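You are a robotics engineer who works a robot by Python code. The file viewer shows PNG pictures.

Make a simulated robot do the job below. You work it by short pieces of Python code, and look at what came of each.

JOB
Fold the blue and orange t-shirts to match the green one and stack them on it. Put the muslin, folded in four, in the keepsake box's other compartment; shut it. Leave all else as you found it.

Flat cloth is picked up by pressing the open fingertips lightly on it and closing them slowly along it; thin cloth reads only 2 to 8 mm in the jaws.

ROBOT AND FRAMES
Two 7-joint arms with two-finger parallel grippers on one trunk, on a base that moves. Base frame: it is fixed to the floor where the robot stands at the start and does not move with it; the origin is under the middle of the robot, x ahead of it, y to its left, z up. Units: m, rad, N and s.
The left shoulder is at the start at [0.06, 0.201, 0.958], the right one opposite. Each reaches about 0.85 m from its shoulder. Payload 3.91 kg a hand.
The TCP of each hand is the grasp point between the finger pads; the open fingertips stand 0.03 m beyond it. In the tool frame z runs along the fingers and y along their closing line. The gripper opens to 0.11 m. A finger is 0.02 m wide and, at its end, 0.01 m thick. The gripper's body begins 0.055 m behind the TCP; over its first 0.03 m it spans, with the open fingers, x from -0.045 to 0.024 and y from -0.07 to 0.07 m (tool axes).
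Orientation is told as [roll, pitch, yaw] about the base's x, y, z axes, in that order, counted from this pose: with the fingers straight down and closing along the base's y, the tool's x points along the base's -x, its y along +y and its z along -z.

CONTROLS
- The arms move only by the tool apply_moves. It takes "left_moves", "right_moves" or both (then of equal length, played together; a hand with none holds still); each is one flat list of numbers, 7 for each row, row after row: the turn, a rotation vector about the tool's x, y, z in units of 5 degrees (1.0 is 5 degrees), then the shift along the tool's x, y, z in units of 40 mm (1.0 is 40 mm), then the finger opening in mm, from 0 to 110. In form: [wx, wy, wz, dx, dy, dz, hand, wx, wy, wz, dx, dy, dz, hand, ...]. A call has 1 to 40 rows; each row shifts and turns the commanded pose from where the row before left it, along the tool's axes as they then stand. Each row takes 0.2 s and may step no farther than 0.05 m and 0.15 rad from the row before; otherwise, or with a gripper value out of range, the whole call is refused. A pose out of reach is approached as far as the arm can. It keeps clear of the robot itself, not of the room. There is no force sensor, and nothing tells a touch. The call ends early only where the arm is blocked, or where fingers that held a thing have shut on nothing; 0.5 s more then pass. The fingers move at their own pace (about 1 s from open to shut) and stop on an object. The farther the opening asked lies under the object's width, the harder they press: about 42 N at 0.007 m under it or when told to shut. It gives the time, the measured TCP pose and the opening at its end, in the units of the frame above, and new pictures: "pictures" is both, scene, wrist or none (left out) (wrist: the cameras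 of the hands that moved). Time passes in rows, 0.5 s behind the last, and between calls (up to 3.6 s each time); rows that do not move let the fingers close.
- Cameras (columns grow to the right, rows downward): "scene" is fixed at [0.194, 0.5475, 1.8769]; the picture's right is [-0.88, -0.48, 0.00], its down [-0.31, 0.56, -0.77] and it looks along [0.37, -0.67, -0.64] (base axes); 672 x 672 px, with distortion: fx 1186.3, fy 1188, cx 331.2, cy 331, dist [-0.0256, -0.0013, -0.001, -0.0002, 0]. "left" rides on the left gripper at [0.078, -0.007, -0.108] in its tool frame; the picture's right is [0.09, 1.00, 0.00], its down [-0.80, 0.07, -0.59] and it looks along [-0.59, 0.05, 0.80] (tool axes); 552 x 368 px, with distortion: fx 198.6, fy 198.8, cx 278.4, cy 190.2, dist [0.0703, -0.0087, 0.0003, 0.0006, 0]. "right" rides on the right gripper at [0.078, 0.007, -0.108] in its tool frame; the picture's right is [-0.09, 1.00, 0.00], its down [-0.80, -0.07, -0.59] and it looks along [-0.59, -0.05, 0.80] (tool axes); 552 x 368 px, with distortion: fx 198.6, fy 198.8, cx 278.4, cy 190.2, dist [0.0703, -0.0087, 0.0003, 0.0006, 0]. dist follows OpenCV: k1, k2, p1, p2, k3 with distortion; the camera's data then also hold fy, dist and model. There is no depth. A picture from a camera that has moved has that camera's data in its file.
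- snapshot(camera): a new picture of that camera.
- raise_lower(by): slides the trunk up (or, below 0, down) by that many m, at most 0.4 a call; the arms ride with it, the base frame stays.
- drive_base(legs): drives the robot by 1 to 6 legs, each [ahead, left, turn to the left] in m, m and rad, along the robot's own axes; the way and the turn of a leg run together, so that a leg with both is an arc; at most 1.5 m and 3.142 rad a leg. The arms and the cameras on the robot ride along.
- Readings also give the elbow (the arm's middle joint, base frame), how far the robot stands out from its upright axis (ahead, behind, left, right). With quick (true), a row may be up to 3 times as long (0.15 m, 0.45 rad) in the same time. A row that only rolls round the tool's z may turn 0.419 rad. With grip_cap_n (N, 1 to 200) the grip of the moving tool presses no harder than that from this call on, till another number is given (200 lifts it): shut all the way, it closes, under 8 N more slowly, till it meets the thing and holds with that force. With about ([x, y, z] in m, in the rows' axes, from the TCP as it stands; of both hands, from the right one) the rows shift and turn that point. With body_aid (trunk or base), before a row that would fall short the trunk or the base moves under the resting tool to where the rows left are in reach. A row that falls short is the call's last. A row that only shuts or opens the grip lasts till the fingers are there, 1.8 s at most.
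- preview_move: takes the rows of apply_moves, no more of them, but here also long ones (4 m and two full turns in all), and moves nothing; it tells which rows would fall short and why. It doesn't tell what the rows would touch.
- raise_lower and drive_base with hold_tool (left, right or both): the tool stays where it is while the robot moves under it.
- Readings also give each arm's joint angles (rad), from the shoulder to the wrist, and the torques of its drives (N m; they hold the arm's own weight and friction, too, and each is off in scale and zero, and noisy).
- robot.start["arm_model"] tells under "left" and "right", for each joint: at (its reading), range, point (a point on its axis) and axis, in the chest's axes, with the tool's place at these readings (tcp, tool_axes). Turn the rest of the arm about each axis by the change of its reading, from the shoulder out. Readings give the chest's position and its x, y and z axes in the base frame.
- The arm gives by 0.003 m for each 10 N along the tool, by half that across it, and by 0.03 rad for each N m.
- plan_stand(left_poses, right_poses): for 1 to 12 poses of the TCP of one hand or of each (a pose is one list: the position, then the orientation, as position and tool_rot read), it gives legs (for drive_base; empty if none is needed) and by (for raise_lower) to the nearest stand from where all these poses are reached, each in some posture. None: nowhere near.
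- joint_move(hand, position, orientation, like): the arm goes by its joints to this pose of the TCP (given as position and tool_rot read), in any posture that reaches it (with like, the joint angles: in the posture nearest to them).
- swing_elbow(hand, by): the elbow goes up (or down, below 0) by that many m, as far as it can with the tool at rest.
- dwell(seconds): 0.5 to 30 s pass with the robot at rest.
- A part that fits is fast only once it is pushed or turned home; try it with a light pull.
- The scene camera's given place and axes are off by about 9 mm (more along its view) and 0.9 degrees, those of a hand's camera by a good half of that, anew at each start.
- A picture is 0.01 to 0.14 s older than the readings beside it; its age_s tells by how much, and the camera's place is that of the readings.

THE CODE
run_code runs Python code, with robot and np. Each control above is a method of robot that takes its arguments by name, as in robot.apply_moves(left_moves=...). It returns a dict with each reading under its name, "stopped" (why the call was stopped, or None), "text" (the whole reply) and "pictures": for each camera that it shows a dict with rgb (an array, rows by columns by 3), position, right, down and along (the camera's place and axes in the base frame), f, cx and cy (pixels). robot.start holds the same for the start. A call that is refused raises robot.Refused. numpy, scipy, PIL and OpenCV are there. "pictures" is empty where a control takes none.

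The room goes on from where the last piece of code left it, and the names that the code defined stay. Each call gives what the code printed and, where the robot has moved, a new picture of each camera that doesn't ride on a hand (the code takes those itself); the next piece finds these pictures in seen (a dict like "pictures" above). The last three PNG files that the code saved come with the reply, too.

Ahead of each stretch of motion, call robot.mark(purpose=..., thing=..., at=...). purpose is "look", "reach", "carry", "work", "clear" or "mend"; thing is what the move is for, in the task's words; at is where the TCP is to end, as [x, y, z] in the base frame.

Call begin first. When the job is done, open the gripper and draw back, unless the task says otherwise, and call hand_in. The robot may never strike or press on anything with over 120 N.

Request:
begin()

```text
The code runs in /workdir/runs/start0.
time_s: 0.0
left_position: [0.4279, 0.1242, 1.1927]
left_tool_rot: [0.002, 0.002, -0.002]
left_opening: 0.11
left_joint angles: [-0.555, 0.38, -0.012, 0.949, -0.321, 1.977, 0.44]
left_joint torques: [-4.06, -10.09, 1.46, -5.46, 0.11, 0.0, 0.04]
left_elbow: [0.167, 0.247, 1.275]
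right_position: [0.4476, -0.3668, 1.1128]
right_tool_rot: [0.0, 0.0, 0.0]
right_opening: 0.11
right_joint angles: [-0.051, 0.25, -0.182, 1.103, -0.307, 1.738, -0.183]
right_joint torques: [-4.23, -9.46, 2.44, -5.69, -0.1, 0.01, 0.0]
right_elbow: [0.143, -0.31, 1.267]
trunk travel left (down, up): [-0.402, 0.188]
robot x, y, heading: [0.0011, 0.0018, -0.003]
stands out: [0.49, 0.29, 0.32, 0.44]
chest position: [0.0016, -0.0005, 0.9573]
chest axes: [[1.0, 0.0, -0.0017], [0.0, 1.0, 0.0005], [0.0017, -0.0005, 1.0]]
at 0 s; pictures: scene
```

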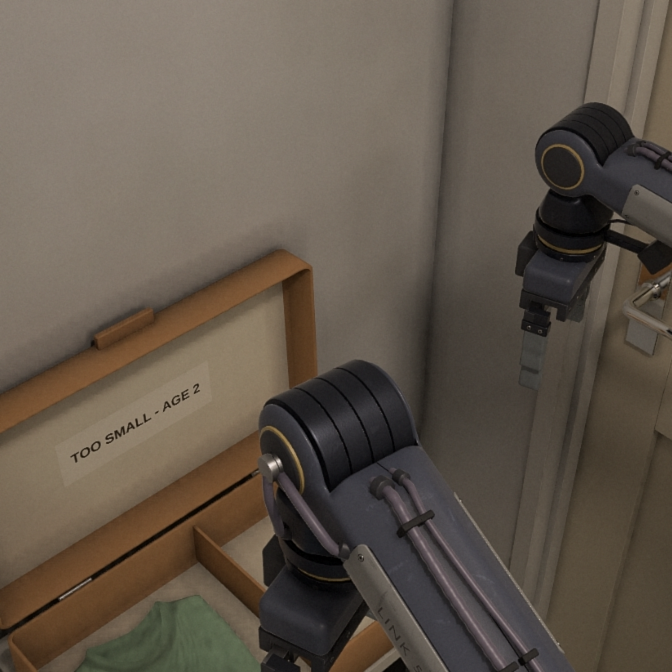

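```python
from PIL import Image
import json
print(robot.start.keys())
print(robot.start['text'] if 'text' in robot.start else '')
for c in ['left','right','scene']:
    r=robot.snapshot(camera=c)
    p=r['pictures'][c]
    print(c,{k:v for k,v in p.items() if k!='rgb'})
    im=Image.fromarray(p['rgb'])
    if c!='scene':
        im=im.resize((im.width*2,im.height*2),Image.LANCZOS)
        im.save(c+'.png')
print(robot.start['arm_model'])
```

```text
dict_keys(['stopped', 'text', 'time_s', 'left_position', 'left_tool_rot', 'left_opening', 'left_joint angles', 'left_joint torques', 'left_elbow', 'right_position', 'right_tool_rot', 'right_opening', 'right_joint angles', 'right_joint torques', 'right_elbow', 'trunk travel left (down, up)', 'robot x, y, heading', 'stands out', 'chest position', 'chest axes', 'pictures', 'arm_model'])
time_s: 0.0
left_position: [0.4279, 0.1242, 1.1927]
left_tool_rot: [0.002, 0.002, -0.002]
left_opening: 0.11
left_joint angles: [-0.555, 0.38, -0.012, 0.949, -0.321, 1.977, 0.44]
left_joint torques: [-4.06, -10.09, 1.46, -5.46, 0.11, 0.0, 0.04]
left_elbow: [0.167, 0.247, 1.275]
right_position: [0.4476, -0.3668, 1.1128]
right_tool_rot: [0.0, 0.0, 0.0]
right_opening: 0.11
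right_joint angles: [-0.051, 0.25, -0.182, 1.103, -0.307, 1.738, -0.183]
right_joint torques: [-4.23, -9.46, 2.44, -5.69, -0.1, 0.01, 0.0]
right_elbow: [0.143, -0.31, 1.267]
trunk travel left (down, up): [-0.402, 0.188]
robot x, y, heading: [0.0011, 0.0018, -0.003]
stands out: [0.49, 0.29, 0.32, 0.44]
chest position: [0.0016, -0.0005, 0.9573]
chest axes: [[1.0, 0.0, -0.0017], [0.0, 1.0, 0.0005], [0.0017, -0.0005, 1.0]]
left {'position': array([0.3507, 0.117 , 1.3004]), 'right': array([-0.0875,  0.9961,  0.0016]), 'down': array([0.801 , 0.0693, 0.5948]), 'along': array([ 0.5923,  0.0533, -0.804 ]), 'f': 198.6, 'cx': 278.4, 'cy': 190.2, 'fy': 198.8, 'dist': array([ 0.0703, -0.0087,  0.0003,  0.0006,  0.    ]), 'model': 'radial', 'age_s': 0.024}
right {'position': array([ 0.3703, -0.3601,  1.2214]), 'right': array([0.088 , 0.9962, 0.001 ]), 'down': array([ 0.8009, -0.0713,  0.5947]), 'along': array([ 0.5924, -0.0516, -0.8041]), 'f': 198.6, 'cx': 278.4, 'cy': 190.2, 'fy': 198.8, 'dist': array([ 0.0703, -0.0087,  0.0003,  0.0006,  0.    ]), 'model': 'radial', 'age_s': 0.043}
scene {'position': array([0.194 , 0.5475, 1.8769]), 'right': array([-0.8753, -0.4836,  0.    ]), 'down': array([-0.3104,  0.5617, -0.7669]), 'along': array([ 0.3709, -0.6712, -0.6418]), 'f': 1186.3, 'cx': 331.2, 'cy': 331.0, 'fy': 1188.0, 'dist': array([-0.0256, -0.0013, -0.001 , -0.0002,  0.    ]), 'model': 'radial', 'age_s': 0.089}
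{'left': {'at': [-0.55554, 0.38048, -0.01222, 0.95016, -0.32114, 1.97781, 0.4393], 'range': [[-2.25147, 2.25147], [-1.46608, 2.05949], [-2.56563, 2.56563], [0.03491, 2.6529], [-2.86234, 2.86234], [-2.00713, 2.00713], [-3.00197, 3.00197]], 'point': [[0.0587, 0.1466, -0.1509], [0.0584, 0.2019, 0.0002], [0.0902, 0.2156, 0.0955], [0.1645, 0.2475, 0.3179], [0.2474, 0.2084, 0.3576], [0.4235, 0.1253, 0.4419], [0.4236, 0.1254, 0.3719]], 'axis': [[-0.0016, 0.3434, 0.9392], [0.5278, 0.798, -0.2909], [-0.314, -0.1349, -0.9398], [0.5181, 0.8051, -0.2886], [-0.8299, 0.3914, -0.3977], [0.4262, 0.9046, 0.001], [-0.0022, -0.0001, 1.0]], 'slides': [False, False, False, False, False, False, False], 'tcp': [0.4239, 0.1254, 0.2369], 'tool_axes': [[-1.0, 0.0011, -0.0022], [0.0011, 1.0, 0.0001], [0.0022, 0.0001, -1.0]]}, 'right': {'at': [-0.04992, 0.24923, -0.18082, 1.10392, -0.30735, 1.7387, -0.18396], 'range': [[-2.25147, 2.25147], [-1.46608, 2.05949], [-2.56563, 2.56563], [0.03491, 2.6529], [-2.86234, 2.86234], [-2.00713, 2.00713], [-3.00197, 3.00197]], 'point': [[0.0587, -0.1458, -0.1508], [0.0584, -0.2009, 0.0004], [0.0832, -0.2334, 0.0932], [0.1411, -0.3092, 0.3097], [0.2379, -0.3272, 0.3267], [0.4434, -0.3656, 0.3626], [0.4436, -0.3656, 0.2926]], 'axis': [[0.0016, 0.3424, -0.9396], [-0.0504, 0.9384, 0.3419], [0.2448, -0.3203, 0.9152], [0.1245, 0.9464, 0.298], [0.9688, -0.1808, 0.1695], [0.1835, 0.983, -0.0001], [0.0025, -0.0006, -1.0]], 'slides': [False, False, False, False, False, False, False], 'tcp': [0.4439, -0.3657, 0.1576], 'tool_axes': [[-1.0, 0.0006, -0.0025], [0.0006, 1.0, -0.0006], [0.0025, -0.0006, -1.0]]}}
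at 0 s; pictures: left.png, right.png
```

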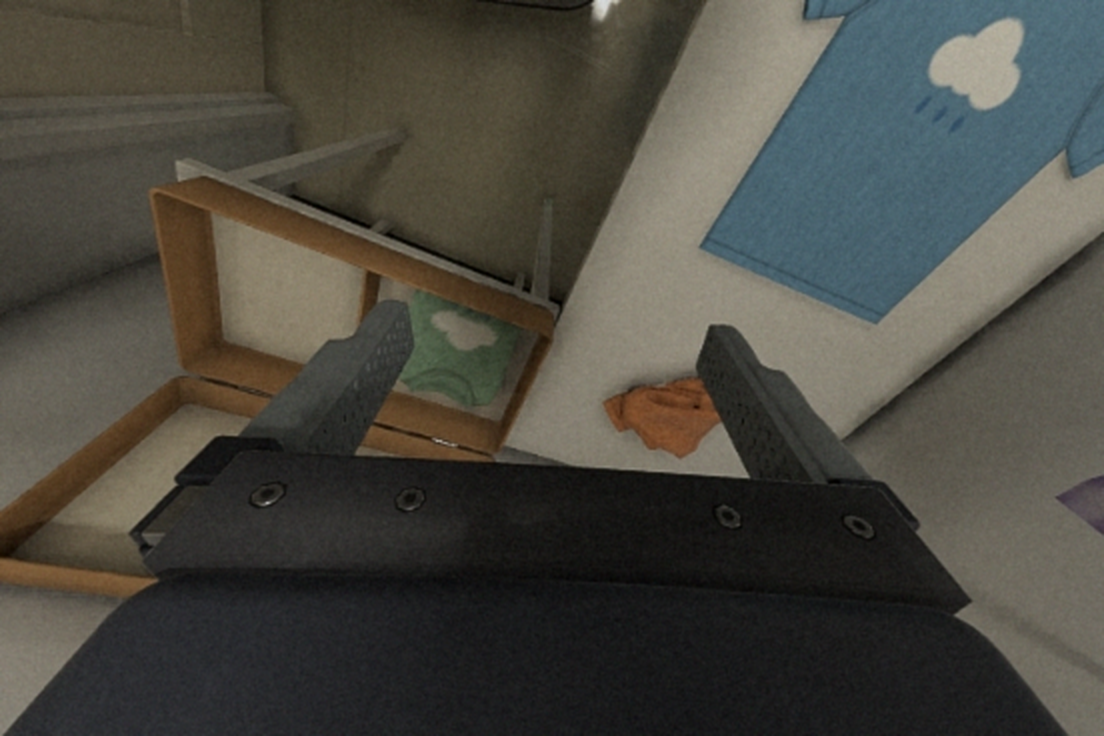

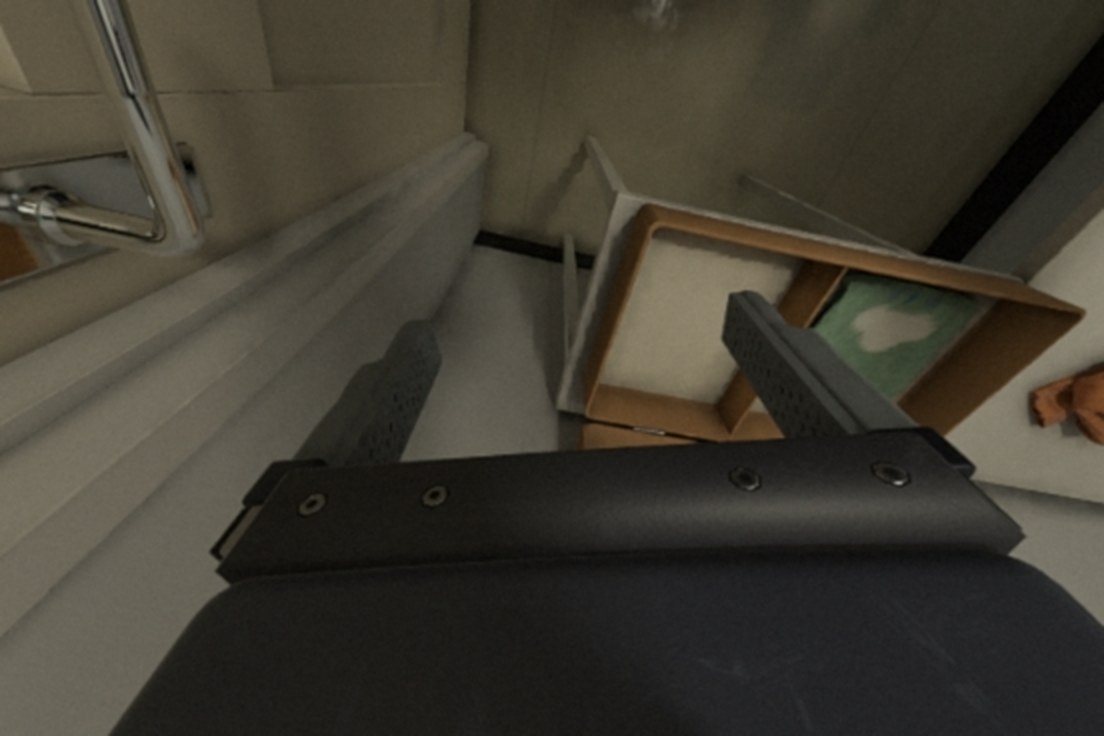

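```python
import cv2
from scipy.spatial.transform import Rotation as Rot
def Kd(p):
    return np.array([[p['f'],0,p['cx']],[0,p.get('fy',p['f']),p['cy']],[0,0,1.]]), np.array(p['dist'],float)
def Rc(p):
    R=np.array([p['right'],p['down'],p['along']],float).T
    U,S,Vt=np.linalg.svd(R); return U@Vt
def ray(p,u,v):
    K,d=Kd(p)
    xy=cv2.undistortPointsIter(np.array([[[u,v]]],float),K,d,None,None,(3,100,1e-9))[0,0]
    r=Rc(p)@np.array([xy[0],xy[1],1.]); return np.array(p['position'],float), r/np.linalg.norm(r)
def onz(p,u,v,z):
    o,r=ray(p,u,v); return o+r*(z-o[2])/r[2]
def proj(p,P):
    K,d=Kd(p); P=np.atleast_2d(np.array(P,float))
    c=(P-np.array(p['position']))@Rc(p)
    uv,_=cv2.projectPoints(c,np.zeros(3),np.zeros(3),K,d); return uv[:,0]
def tri(*obs):
    A=np.zeros((3,3));b=np.zeros(3);rs=[]
    for p,u,v in obs:
        o,r=ray(p,u,v);M=np.eye(3)-np.outer(r,r);A+=M;b+=M@o;rs.append((o,M))
    X=np.linalg.solve(A,b); return X.round(4),[round(float(np.linalg.norm(M@(X-o))),4) for o,M in rs]
def snap(c):
    return robot.snapshot(camera=c)['pictures'][c]
def show(p,name,scale=2,box=None,gain=1.0):
    a=p['rgb']
    if gain!=1: a=np.clip(a.astype(float)*gain,0,255).astype(np.uint8)
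    im=Image.fromarray(a)
    if box: im=im.crop(box)
    im=im.resize((int(im.width*scale),int(im.height*scale)),Image.BICUBIC); im.save(name)
def ortho(p,z,xr,yr,res=0.002,name=None,gain=1.3,grid=0.1):
    # top view: up = +x, left = +y
    xs=np.arange(xr[1],xr[0],-res); ys=np.arange(yr[1],yr[0],-res)
    X,Y=np.meshgrid(xs,ys,indexing='ij')
    P=np.stack([X,Y,np.full_like(X,z)],-1).reshape(-1,3)
    c=(P-np.array(p['position']))@Rc(p)
    zc=np.maximum(c[:,2],1e-6); x=c[:,0]/zc;y=c[:,1]/zc;r2=x*x+y*y
    d=p['dist']; f=1+d[0]*r2+d[1]*r2*r2
    xd=x*f+2*d[2]*x*y+d[3]*(r2+2*x*x); yd=y*f+d[2]*(r2+2*y*y)+2*d[3]*x*y
    u=p['f']*xd+p['cx'];v=p['fy']*yd+p['cy']
    bad=(c[:,2]<0.01)|(r2>4); u[bad]=-10;v[bad]=-10
    im=cv2.remap(p['rgb'],u.reshape(X.shape).astype(np.float32),v.reshape(X.shape).astype(np.float32),cv2.INTER_CUBIC)
    im=np.clip(im.astype(float)*gain,0,255).astype(np.uint8)
    if name:
        im2=im.copy()
        if grid:
            ov=im2.copy()
            for gx in np.arange(np.ceil(xr[0]/grid)*grid,xr[1],grid):
                r=int(round((xr[1]-gx)/res)); cv2.line(ov,(0,r),(ov.shape[1],r),(255,255,0),1)
            for gy in np.arange(np.ceil(yr[0]/grid)*grid,yr[1],grid):
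                cc=int(round((yr[1]-gy)/res)); cv2.line(ov,(cc,0),(cc,ov.shape[0]),(255,255,0),1)
            im2=cv2.addWeighted(ov,0.3,im2,0.7,0)
            for gx in np.arange(np.ceil(xr[0]/grid)*grid,xr[1],grid):
                r=int(round((xr[1]-gx)/res)); cv2.putText(im2,'%.2f'%gx,(2,r-2),0,0.4,(255,0,0),1)
            for gy in np.arange(np.ceil(yr[0]/grid)*grid,yr[1],grid):
                cc=int(round((yr[1]-gy)/res)); cv2.putText(im2,'%.2f'%gy,(cc+2,12),0,0.4,(255,0,0),1)
        Image.fromarray(im2).save(name)
    return im
def avg(c,n=6):
    ps=[snap(c) for i in range(n)]
    p=dict(ps[-1]); p['rgb']=np.mean([q['rgb'].astype(float) for q in ps],0).round().astype(np.uint8); return p
L0=avg('left');R0=avg('right');S0=avg('scene')
show(L0,'a.png',4,(0,0,300,310),1.5)
show(R0,'b.png',4,(260,60,552,260),1.5)
show(S0,'c.png',2.5,(0,230,420,672),1.3)
print(robot.snapshot(camera='left')['text'])
```

```text
taken
at 0 s; pictures: a.png, b.png, c.png
```

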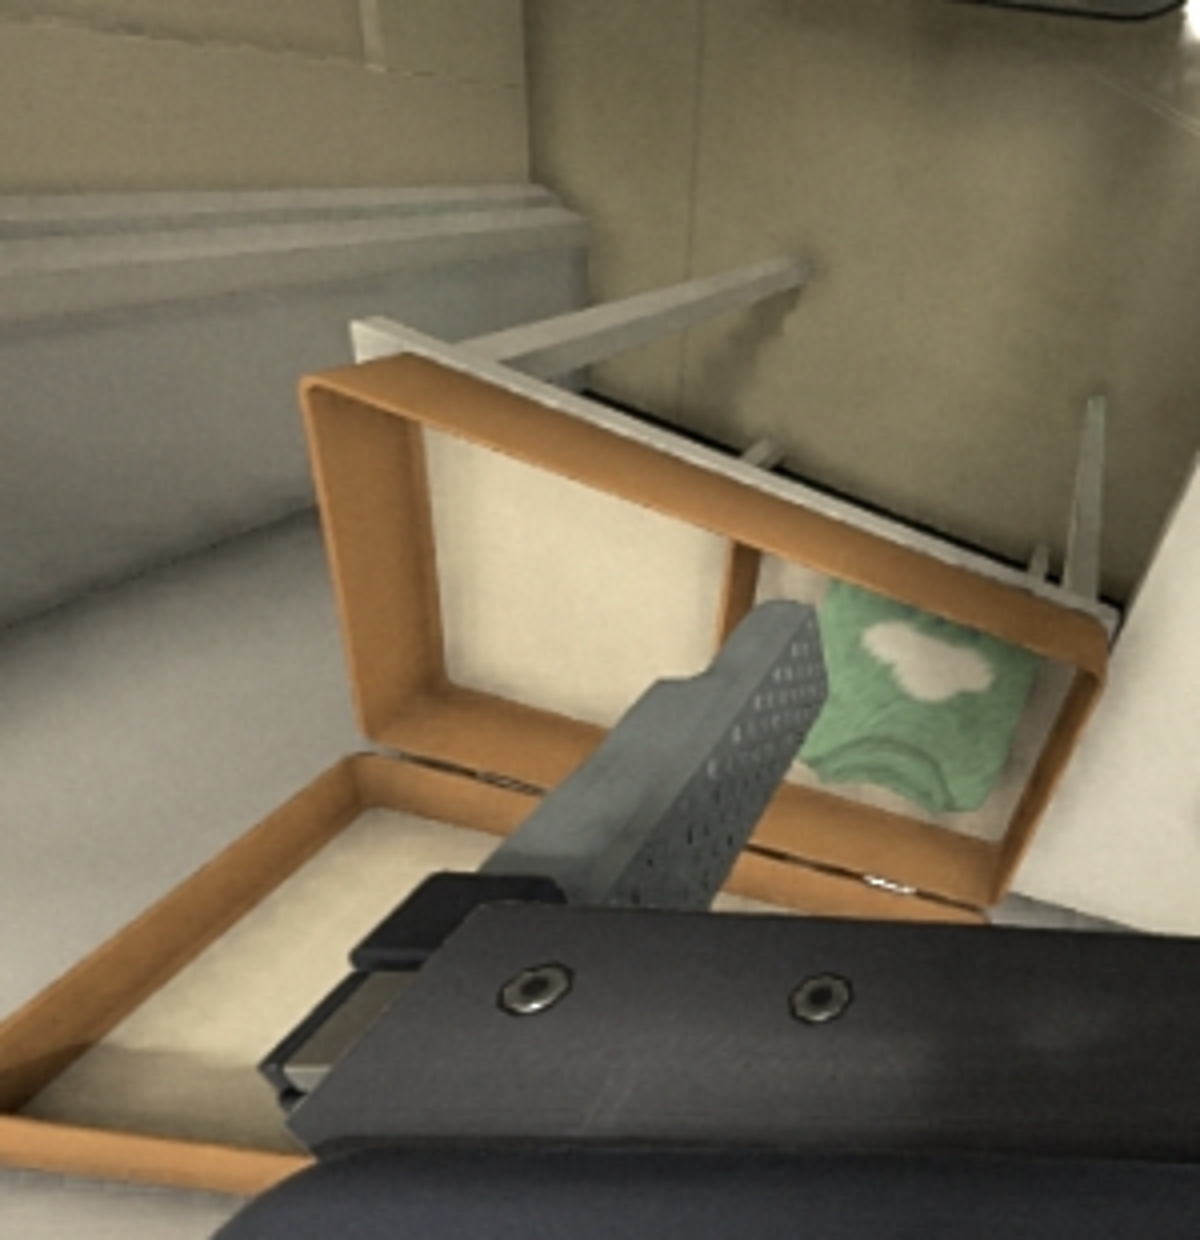

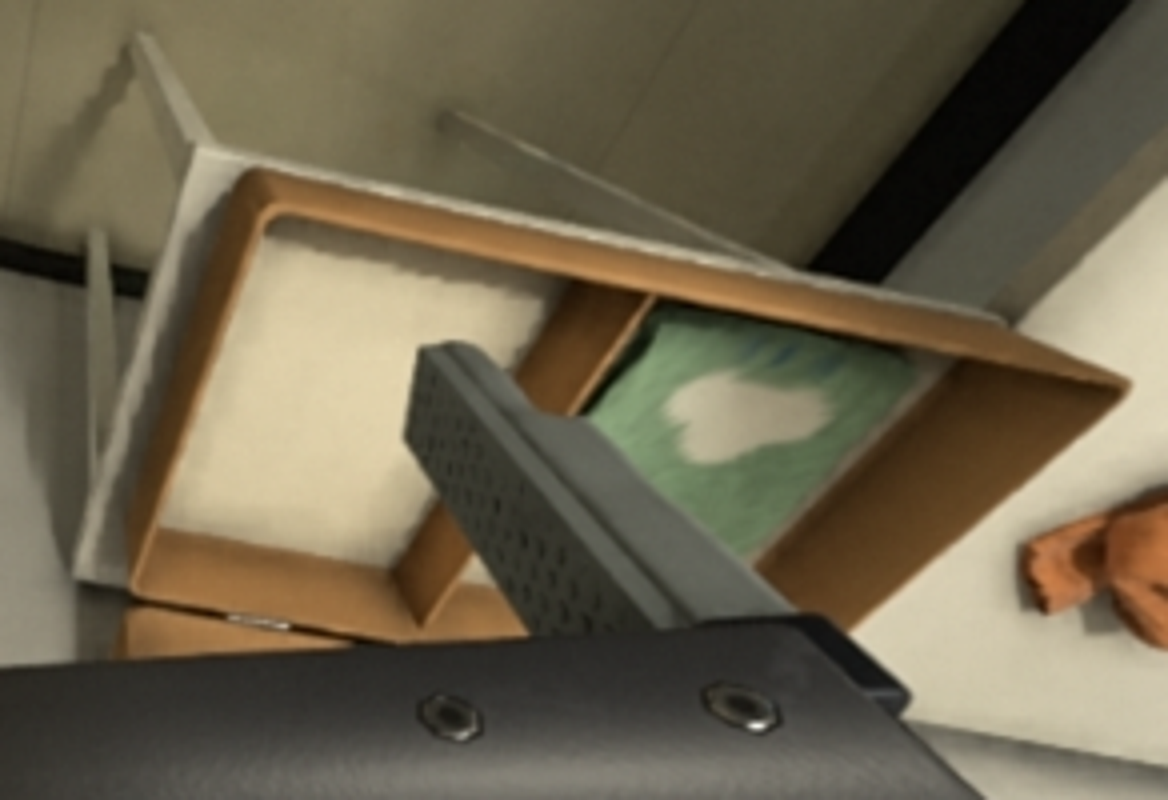

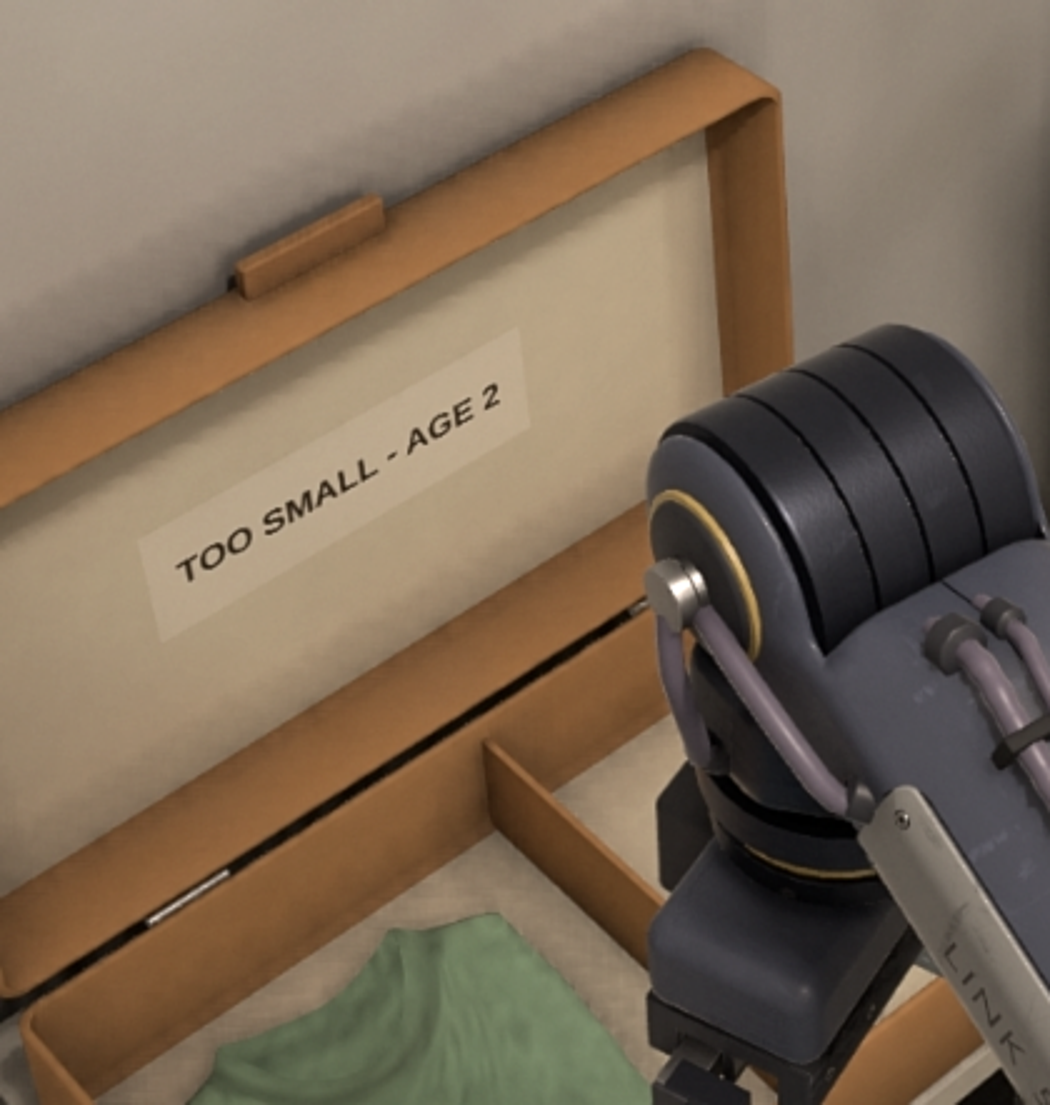

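```python
def l(u,v): return (L0,u/4-0.375,v/4-0.375)
def r_(u,v): return (R0,260+u/4-0.375,60+v/4-0.375)
def s_(u,v): return (S0,u/2.5-.3,230+v/2.5-.3)
print('rim front right',tri(l(303,382),r_(268,207)))
print('rim front left',tri(l(1103,680),r_(1130,385)))
print('rim back right',tri(l(365,738),r_(133,593)))
print('rim back left',tri(l(995,905),s_(25,1015)))
print('stand corner FR',tri(l(352,322),r_(197,148)))
print('leg FR floor',tri(l(800,262),r_(140,38)))
print('leg FL floor',tri(l(1097,400),r_(450,115)))
print('cloud',tri(l(928,662),r_(745,412)))
print('hinge R',tri(l(510,782),r_(258,622)))
print('hinge L',tri(l(890,885),s_(188,897)))
print('floor BR',tri(l(445,682),r_(160,527)))
print('divider back top',tri(s_(490,741),r_(422,622)))
print('divider back bottom',tri(s_(495,828),r_(393,568)))
print('orange tip',tri((L0,604/2,404/2),r_(1028,545)))
print('orange tip2',tri((L0,619/2,431/2),r_(1048,612)))
```

```text
rim front right (array([ 0.4832, -0.2813,  0.842 ]), [0.0028, 0.0028])
rim front left (array([0.6141, 0.1333, 0.8464]), [0.0039, 0.0039])
rim back right (array([ 0.71  , -0.3528,  0.8421]), [0.0011, 0.0011])
rim back left (array([0.847 , 0.0604, 0.8391]), [0.0013, 0.0013])
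stand corner FR (array([ 0.4707, -0.3046,  0.7673]), [0.0017, 0.0017])
leg FR floor (array([ 0.499 , -0.2878,  0.0294]), [0.0021, 0.0021])
leg FL floor (array([0.6263, 0.1165, 0.0306]), [0.0019, 0.0019])
cloud (array([0.6421, 0.0088, 0.7955]), [0.0025, 0.0025])
hinge R (array([ 0.7391, -0.2735,  0.8447]), [0.0007, 0.0007])
hinge L (array([ 0.8253, -0.0216,  0.8422]), [0.0005, 0.0005])
floor BR (array([ 0.6956, -0.3309,  0.792 ]), [0.0001, 0.0001])
divider back top (array([ 0.7629, -0.1634,  0.8316]), [0.0025, 0.0025])
divider back bottom (array([ 0.7654, -0.1622,  0.771 ]), [0.0012, 0.0012])
orange tip (array([0.7738, 0.2359, 0.7792]), [0.0029, 0.0029])
orange tip2 (array([0.828 , 0.2702, 0.7868]), [0.0018, 0.0018])
at 0 s; pictures: none, as the robot has not moved
```

```python
ortho(L0,0.77,(-0.2,1.2),(-0.5,1.3),0.0016,'a.png')
show(L0,'b.png',4,(270,0,552,300),1.5)
```

```text
at 0 s; pictures: a.png, b.png
```

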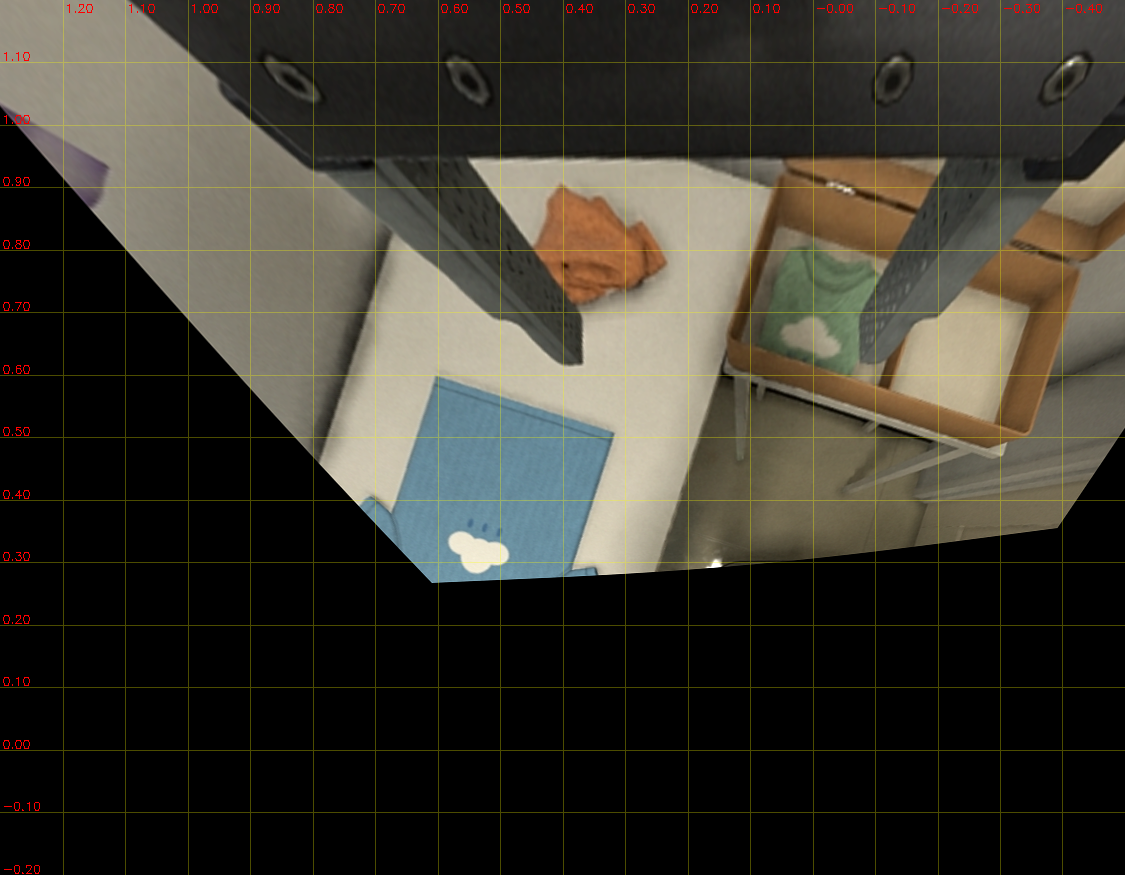

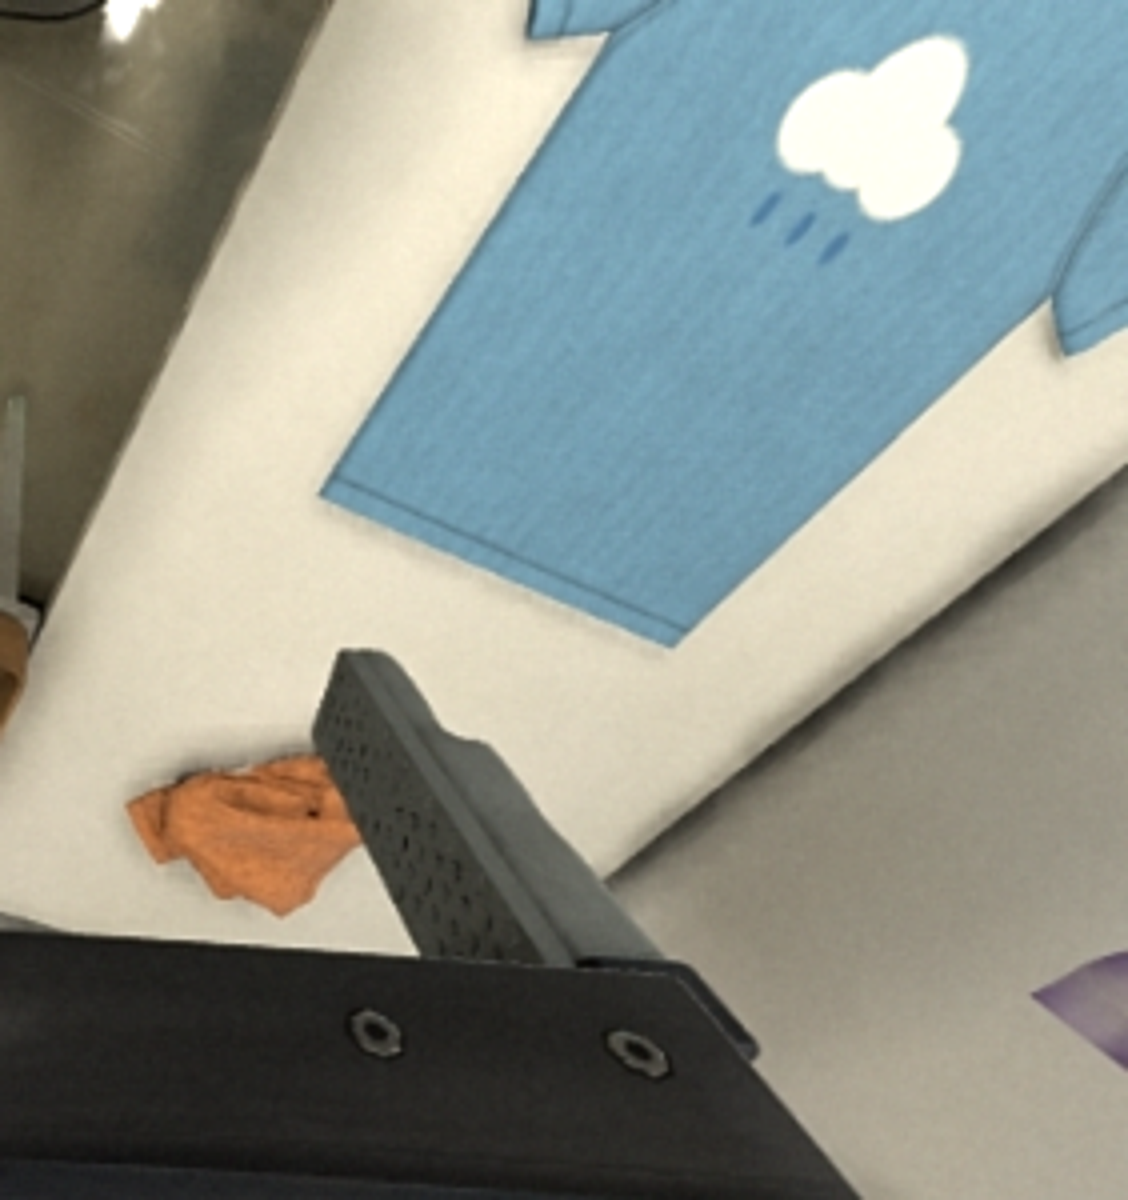

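```python
import time
def l2(u,v): return (L0,270+u/4-0.375,v/4-0.375)
e1=onz(*l2(335,0),0.77);e2=onz(*l2(30,660),0.77);print(e1,e2,np.degrees(np.arctan2(*(e2-e1)[[1,0]])))
b1=onz(*l2(1128,465),0.77);b2=onz(*l2(605,882),0.77);print(b1,b2,np.degrees(np.arctan2(*(b2-b1)[[1,0]])))
TH=np.radians(-17.5)
def Rz(a): return np.array([[np.cos(a),-np.sin(a),0],[np.sin(a),np.cos(a),0],[0,0,1]])
def rm(P): return (Rz(-TH)@np.array(P)).round(3)
print('front',rm(e1),rm(e2),'back',rm(b1),rm(b2))
for n,o in [('door floor L',l(527,180)),('door floor L',l(522,0)),('frame',l(585,215)),('frame',l(590,380)),('door R',(R0,235,0)),('door R',(R0,233,65)),('R frame',(R0,244,73)),('R corner',(R0,238,118)),('plinth',r_(810,265)),('plinth',r_(1020,0))]:
    print(n,rm(onz(*o,0.0)))
for z in [0.1,0.2,0.3,0.4]:
    print(z,[onz(L0,u,v,z).round(3) for u,v in [(240,0),(285,5),(297,1)]])
print('blue',rm(onz(*l2(320,494),0.775)),rm(onz(*l2(676,648),0.775)),rm(onz(*l2(607,35),0.775)),rm(onz(*l2(1050,300),0.775)))
for P in [[ 0.4832, -0.2813,  0.842 ],[0.6141, 0.1333, 0.8464],[ 0.71  , -0.3528,  0.8421],[0.847 , 0.0604, 0.8391],[ 0.4707, -0.3046,  0.7673]]: print(rm(P))
show(R0,'a.png',4,(0,0,300,200),1.5)
show(S0,'b.png',2.5,(400,100,672,672),1.3)
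```

```text
[0.28576452 0.25342771 0.77      ] [0.64587471 0.13989426 0.77      ] -17.498717996609322
[0.46087509 0.79235557 0.77      ] [0.83061346 0.67547087 0.77      ] -17.543211804909376
front [0.196 0.328 0.77 ] [0.574 0.328 0.77 ] back [0.201 0.894 0.77 ] [0.589 0.894 0.77 ]
door floor L [ 0.623 -0.456  0.   ]
door floor L [ 0.447 -0.452 -0.   ]
frame [ 0.632 -0.391 -0.   ]
frame [ 0.839 -0.386 -0.   ]
door R [ 0.382 -0.442  0.   ]
door R [ 0.615 -0.435  0.   ]
R frame [ 0.637 -0.377  0.   ]
R corner [ 0.872 -0.388  0.   ]
plinth [0.648 0.922 0.   ]
plinth [0.326 0.914 0.   ]
0.1 [array([ 0.244, -0.055,  0.1  ]), array([0.241, 0.138, 0.1  ]), array([0.225, 0.187, 0.1  ])]
0.2 [array([ 0.253, -0.041,  0.2  ]), array([0.25 , 0.136, 0.2  ]), array([0.236, 0.182, 0.2  ])]
0.3 [array([ 0.262, -0.027,  0.3  ]), array([0.259, 0.134, 0.3  ]), array([0.246, 0.176, 0.3  ])]
0.4 [array([ 0.271, -0.012,  0.4  ]), array([0.269, 0.132, 0.4  ]), array([0.257, 0.17 , 0.4  ])]
blue [0.387 0.455 0.775] [0.388 0.753 0.775] [0.162 0.452 0.775] [0.161 0.755 0.775]
[ 0.545 -0.123  0.842]
[0.546 0.312 0.846]
[ 0.783 -0.123  0.842]
[0.79  0.312 0.839]
[ 0.541 -0.149  0.767]
at 0 s; pictures: a.png, b.png
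```

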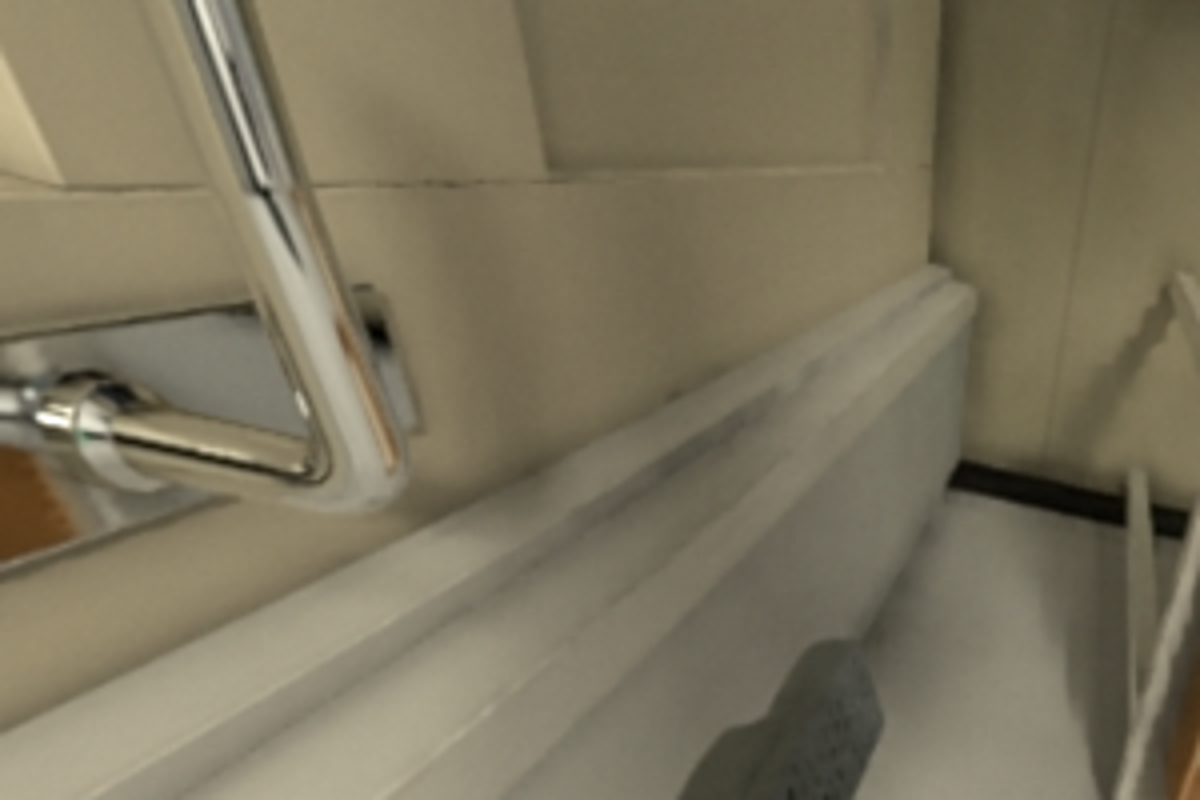

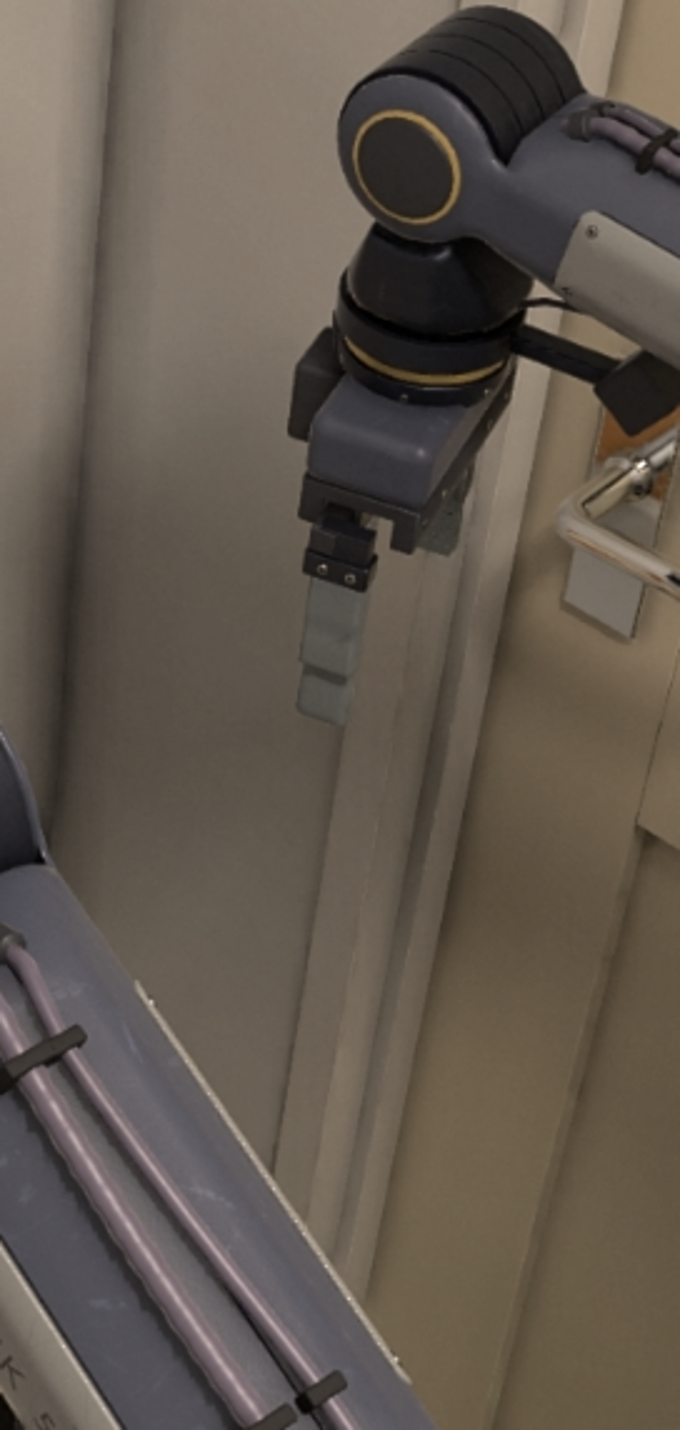

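```python
robot.mark(purpose="reach",thing="blue t-shirt on the counter",at=[0.21,0.39,1.19])
r=robot.drive_base(legs=[[0,0,np.radians(45)]])
print(r['text'])
L1=avg('left');R1=avg('right')
def toroom(p):
    q=dict(p)
    for k in ['position','right','down','along']: q[k]=Rz(-TH)@np.array(p[k])
    return q
def show180(p,name,scale=2,gain=1.4):
    q=dict(p);q['rgb']=p['rgb'][::-1,::-1].copy();show(q,name,scale,None,gain)
show180(L1,'a.png');show180(R1,'b.png')
```

```text
time_s: 2.5
left_position: [0.2186, 0.388, 1.1926]
left_tool_rot: [0.002, 0.002, 0.775]
left_opening: 0.11
left_joint angles: [-0.555, 0.38, -0.012, 0.949, -0.321, 1.977, 0.44]
left_joint torques: [-4.26, -9.6, 1.41, -5.68, 0.02, 0.07, 0.04]
left_elbow: [-0.054, 0.293, 1.275]
right_position: [0.5764, 0.0512, 1.113]
right_tool_rot: [0.0, 0.002, 0.775]
right_opening: 0.11
right_joint angles: [-0.049, 0.25, -0.182, 1.103, -0.307, 1.74, -0.185]
right_joint torques: [-3.9, -9.81, 2.22, -5.73, 0.01, -0.09, -0.09]
right_elbow: [0.319, -0.121, 1.267]
trunk travel left (down, up): [-0.402, 0.188]
robot x, y, heading: [-0.0022, 0.0006, 0.778]
stands out: [0.49, 0.29, 0.32, 0.44]
chest position: [0.0015, 0.0007, 0.9573]
chest axes: [[0.7138, 0.7004, -0.0016], [-0.7004, 0.7138, 0.0006], [0.0016, 0.0007, 1.0]]
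at 2 s; pictures: scene, a.png, b.png
```

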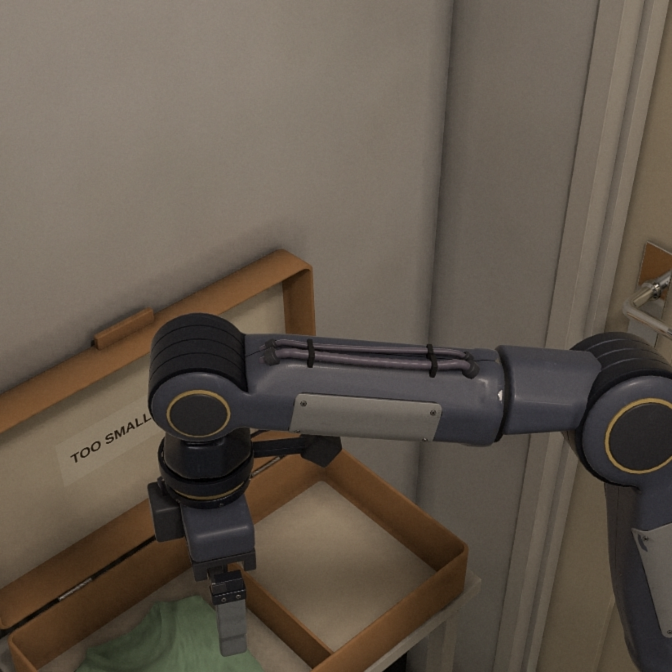

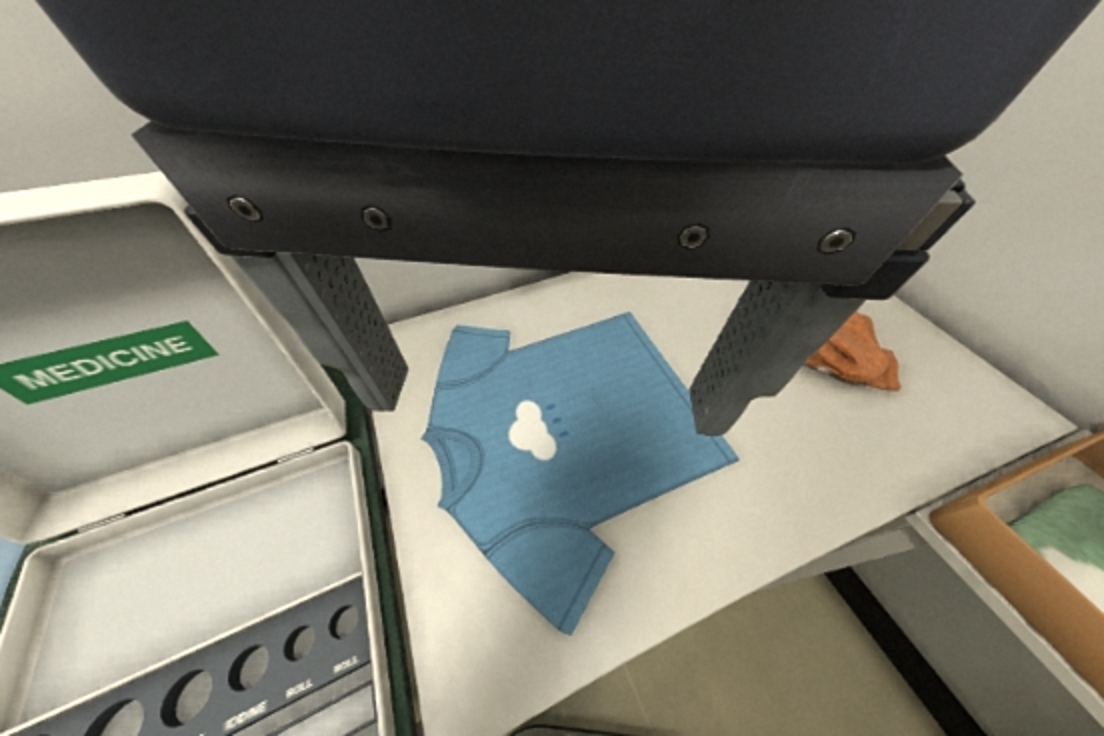

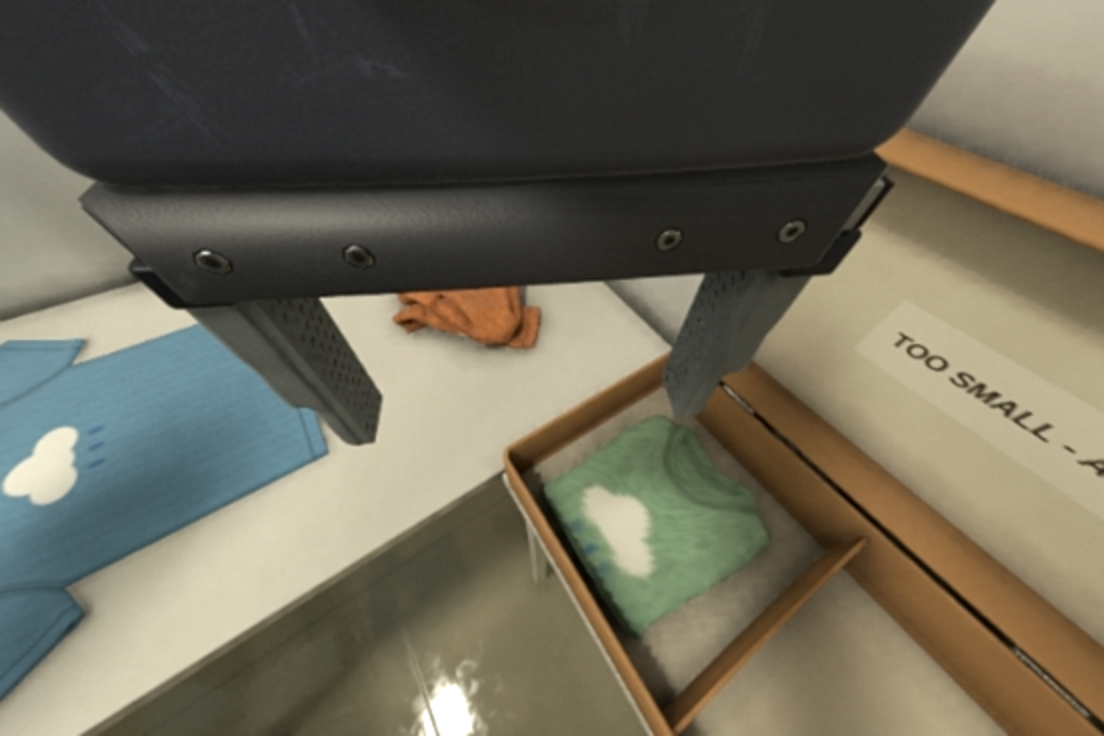

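```python
# work frame W: X along the counter to the right (u), Y toward the back wall (v)
def top(p,z,ur,vr,res=0.001,name=None,gain=1.3,grid=0.05):
    q=toroom(p)
    us=np.arange(ur[0],ur[1],res); vs=np.arange(vr[1],vr[0],-res)
    U,V=np.meshgrid(us,vs)
    P=np.stack([U,V,np.full_like(U,z)],-1).reshape(-1,3)
    c=(P-q['position'])@Rc(q)
    zc=np.maximum(c[:,2],1e-6); x=c[:,0]/zc;y=c[:,1]/zc;r2=x*x+y*y
    d=p['dist']; f=1+d[0]*r2+d[1]*r2*r2
    xd=x*f+2*d[2]*x*y+d[3]*(r2+2*x*x); yd=y*f+d[2]*(r2+2*y*y)+2*d[3]*x*y
    u=p['f']*xd+p['cx'];v=p['fy']*yd+p['cy']
    bad=(c[:,2]<0.01)|(r2>4); u[bad]=-10;v[bad]=-10
    im=cv2.remap(p['rgb'],u.reshape(U.shape).astype(np.float32),v.reshape(U.shape).astype(np.float32),cv2.INTER_CUBIC)
    im=np.clip(im.astype(float)*gain,0,255).astype(np.uint8)
    im2=im.copy()
    if grid:
        ov=im2.copy()
        gu=np.arange(np.ceil(ur[0]/grid-1e-6)*grid,ur[1],grid); gv=np.arange(np.ceil(vr[0]/grid-1e-6)*grid,vr[1],grid)
        for g in gv:
            r=int(round((vr[1]-g)/res)); cv2.line(ov,(0,r),(ov.shape[1],r),(255,255,0),1)
        for g in gu:
            cc=int(round((g-ur[0])/res)); cv2.line(ov,(cc,0),(cc,ov.shape[0]),(255,255,0),1)
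        im2=cv2.addWeighted(ov,0.25,im2,0.75,0)
        for g in gv:
            r=int(round((vr[1]-g)/res)); cv2.putText(im2,'%.2f'%g,(2,r-2),0,0.4,(255,0,0),1)
        for g in gu:
            cc=int(round((g-ur[0])/res)); cv2.putText(im2,'%.2f'%g,(cc+2,12),0,0.4,(255,0,0),1)
    if name: Image.fromarray(im2).save(name)
    return im2
top(L1,0.773,(-0.4,0.9),(0.25,1.0),0.001,'a.png')
top(R1,0.79,(0.45,0.9),(-0.15,0.4),0.0005,'b.png')
print(toroom(L1)['position'],toroom(R1)['position'])
def a1(u,v): return (L1,551-(u/2-.25),367-(v/2-.25))
def b1(u,v): return (R1,551-(u/2-.25),367-(v/2-.25))
def trr(*o):
    X,e=tri(*o); return rm(X),e
print('hem near',trr(l2(320,494),a1(738,460),b1(328,453)))
print('hem far',trr(l2(676,648),a1(630,312)))
print('armpit near',trr(l2(607,35),a1(590,528),b1(66,588)))
print('armpit far',trr(l2(1050,300),a1(508,351),b1(73,364)))
print('sleeve far',trr(l2(1068,357),a1(510,331),b1(85,340)))
print('sleeve near',trr(l2(530,40),a1(613,551),b1(85,612)))
```

```text
[0.06197959 0.3637742  1.3004    ] [0.49220905 0.15687056 1.2217    ]
hem near (array([0.385, 0.455, 0.773]), [0.0026, 0.0011, 0.0026])
hem far (array([0.387, 0.747, 0.778]), [0.0016, 0.0016])
armpit near (array([0.159, 0.453, 0.774]), [0.0021, 0.0024, 0.0034])
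armpit far (array([0.159, 0.751, 0.776]), [0.0033, 0.0009, 0.0025])
sleeve far (array([0.175, 0.784, 0.781]), [0.0031, 0.0011, 0.0036])
sleeve near (array([0.173, 0.42 , 0.774]), [0.0021, 0.0019, 0.003])
at 2 s; pictures: a.png, b.png
```

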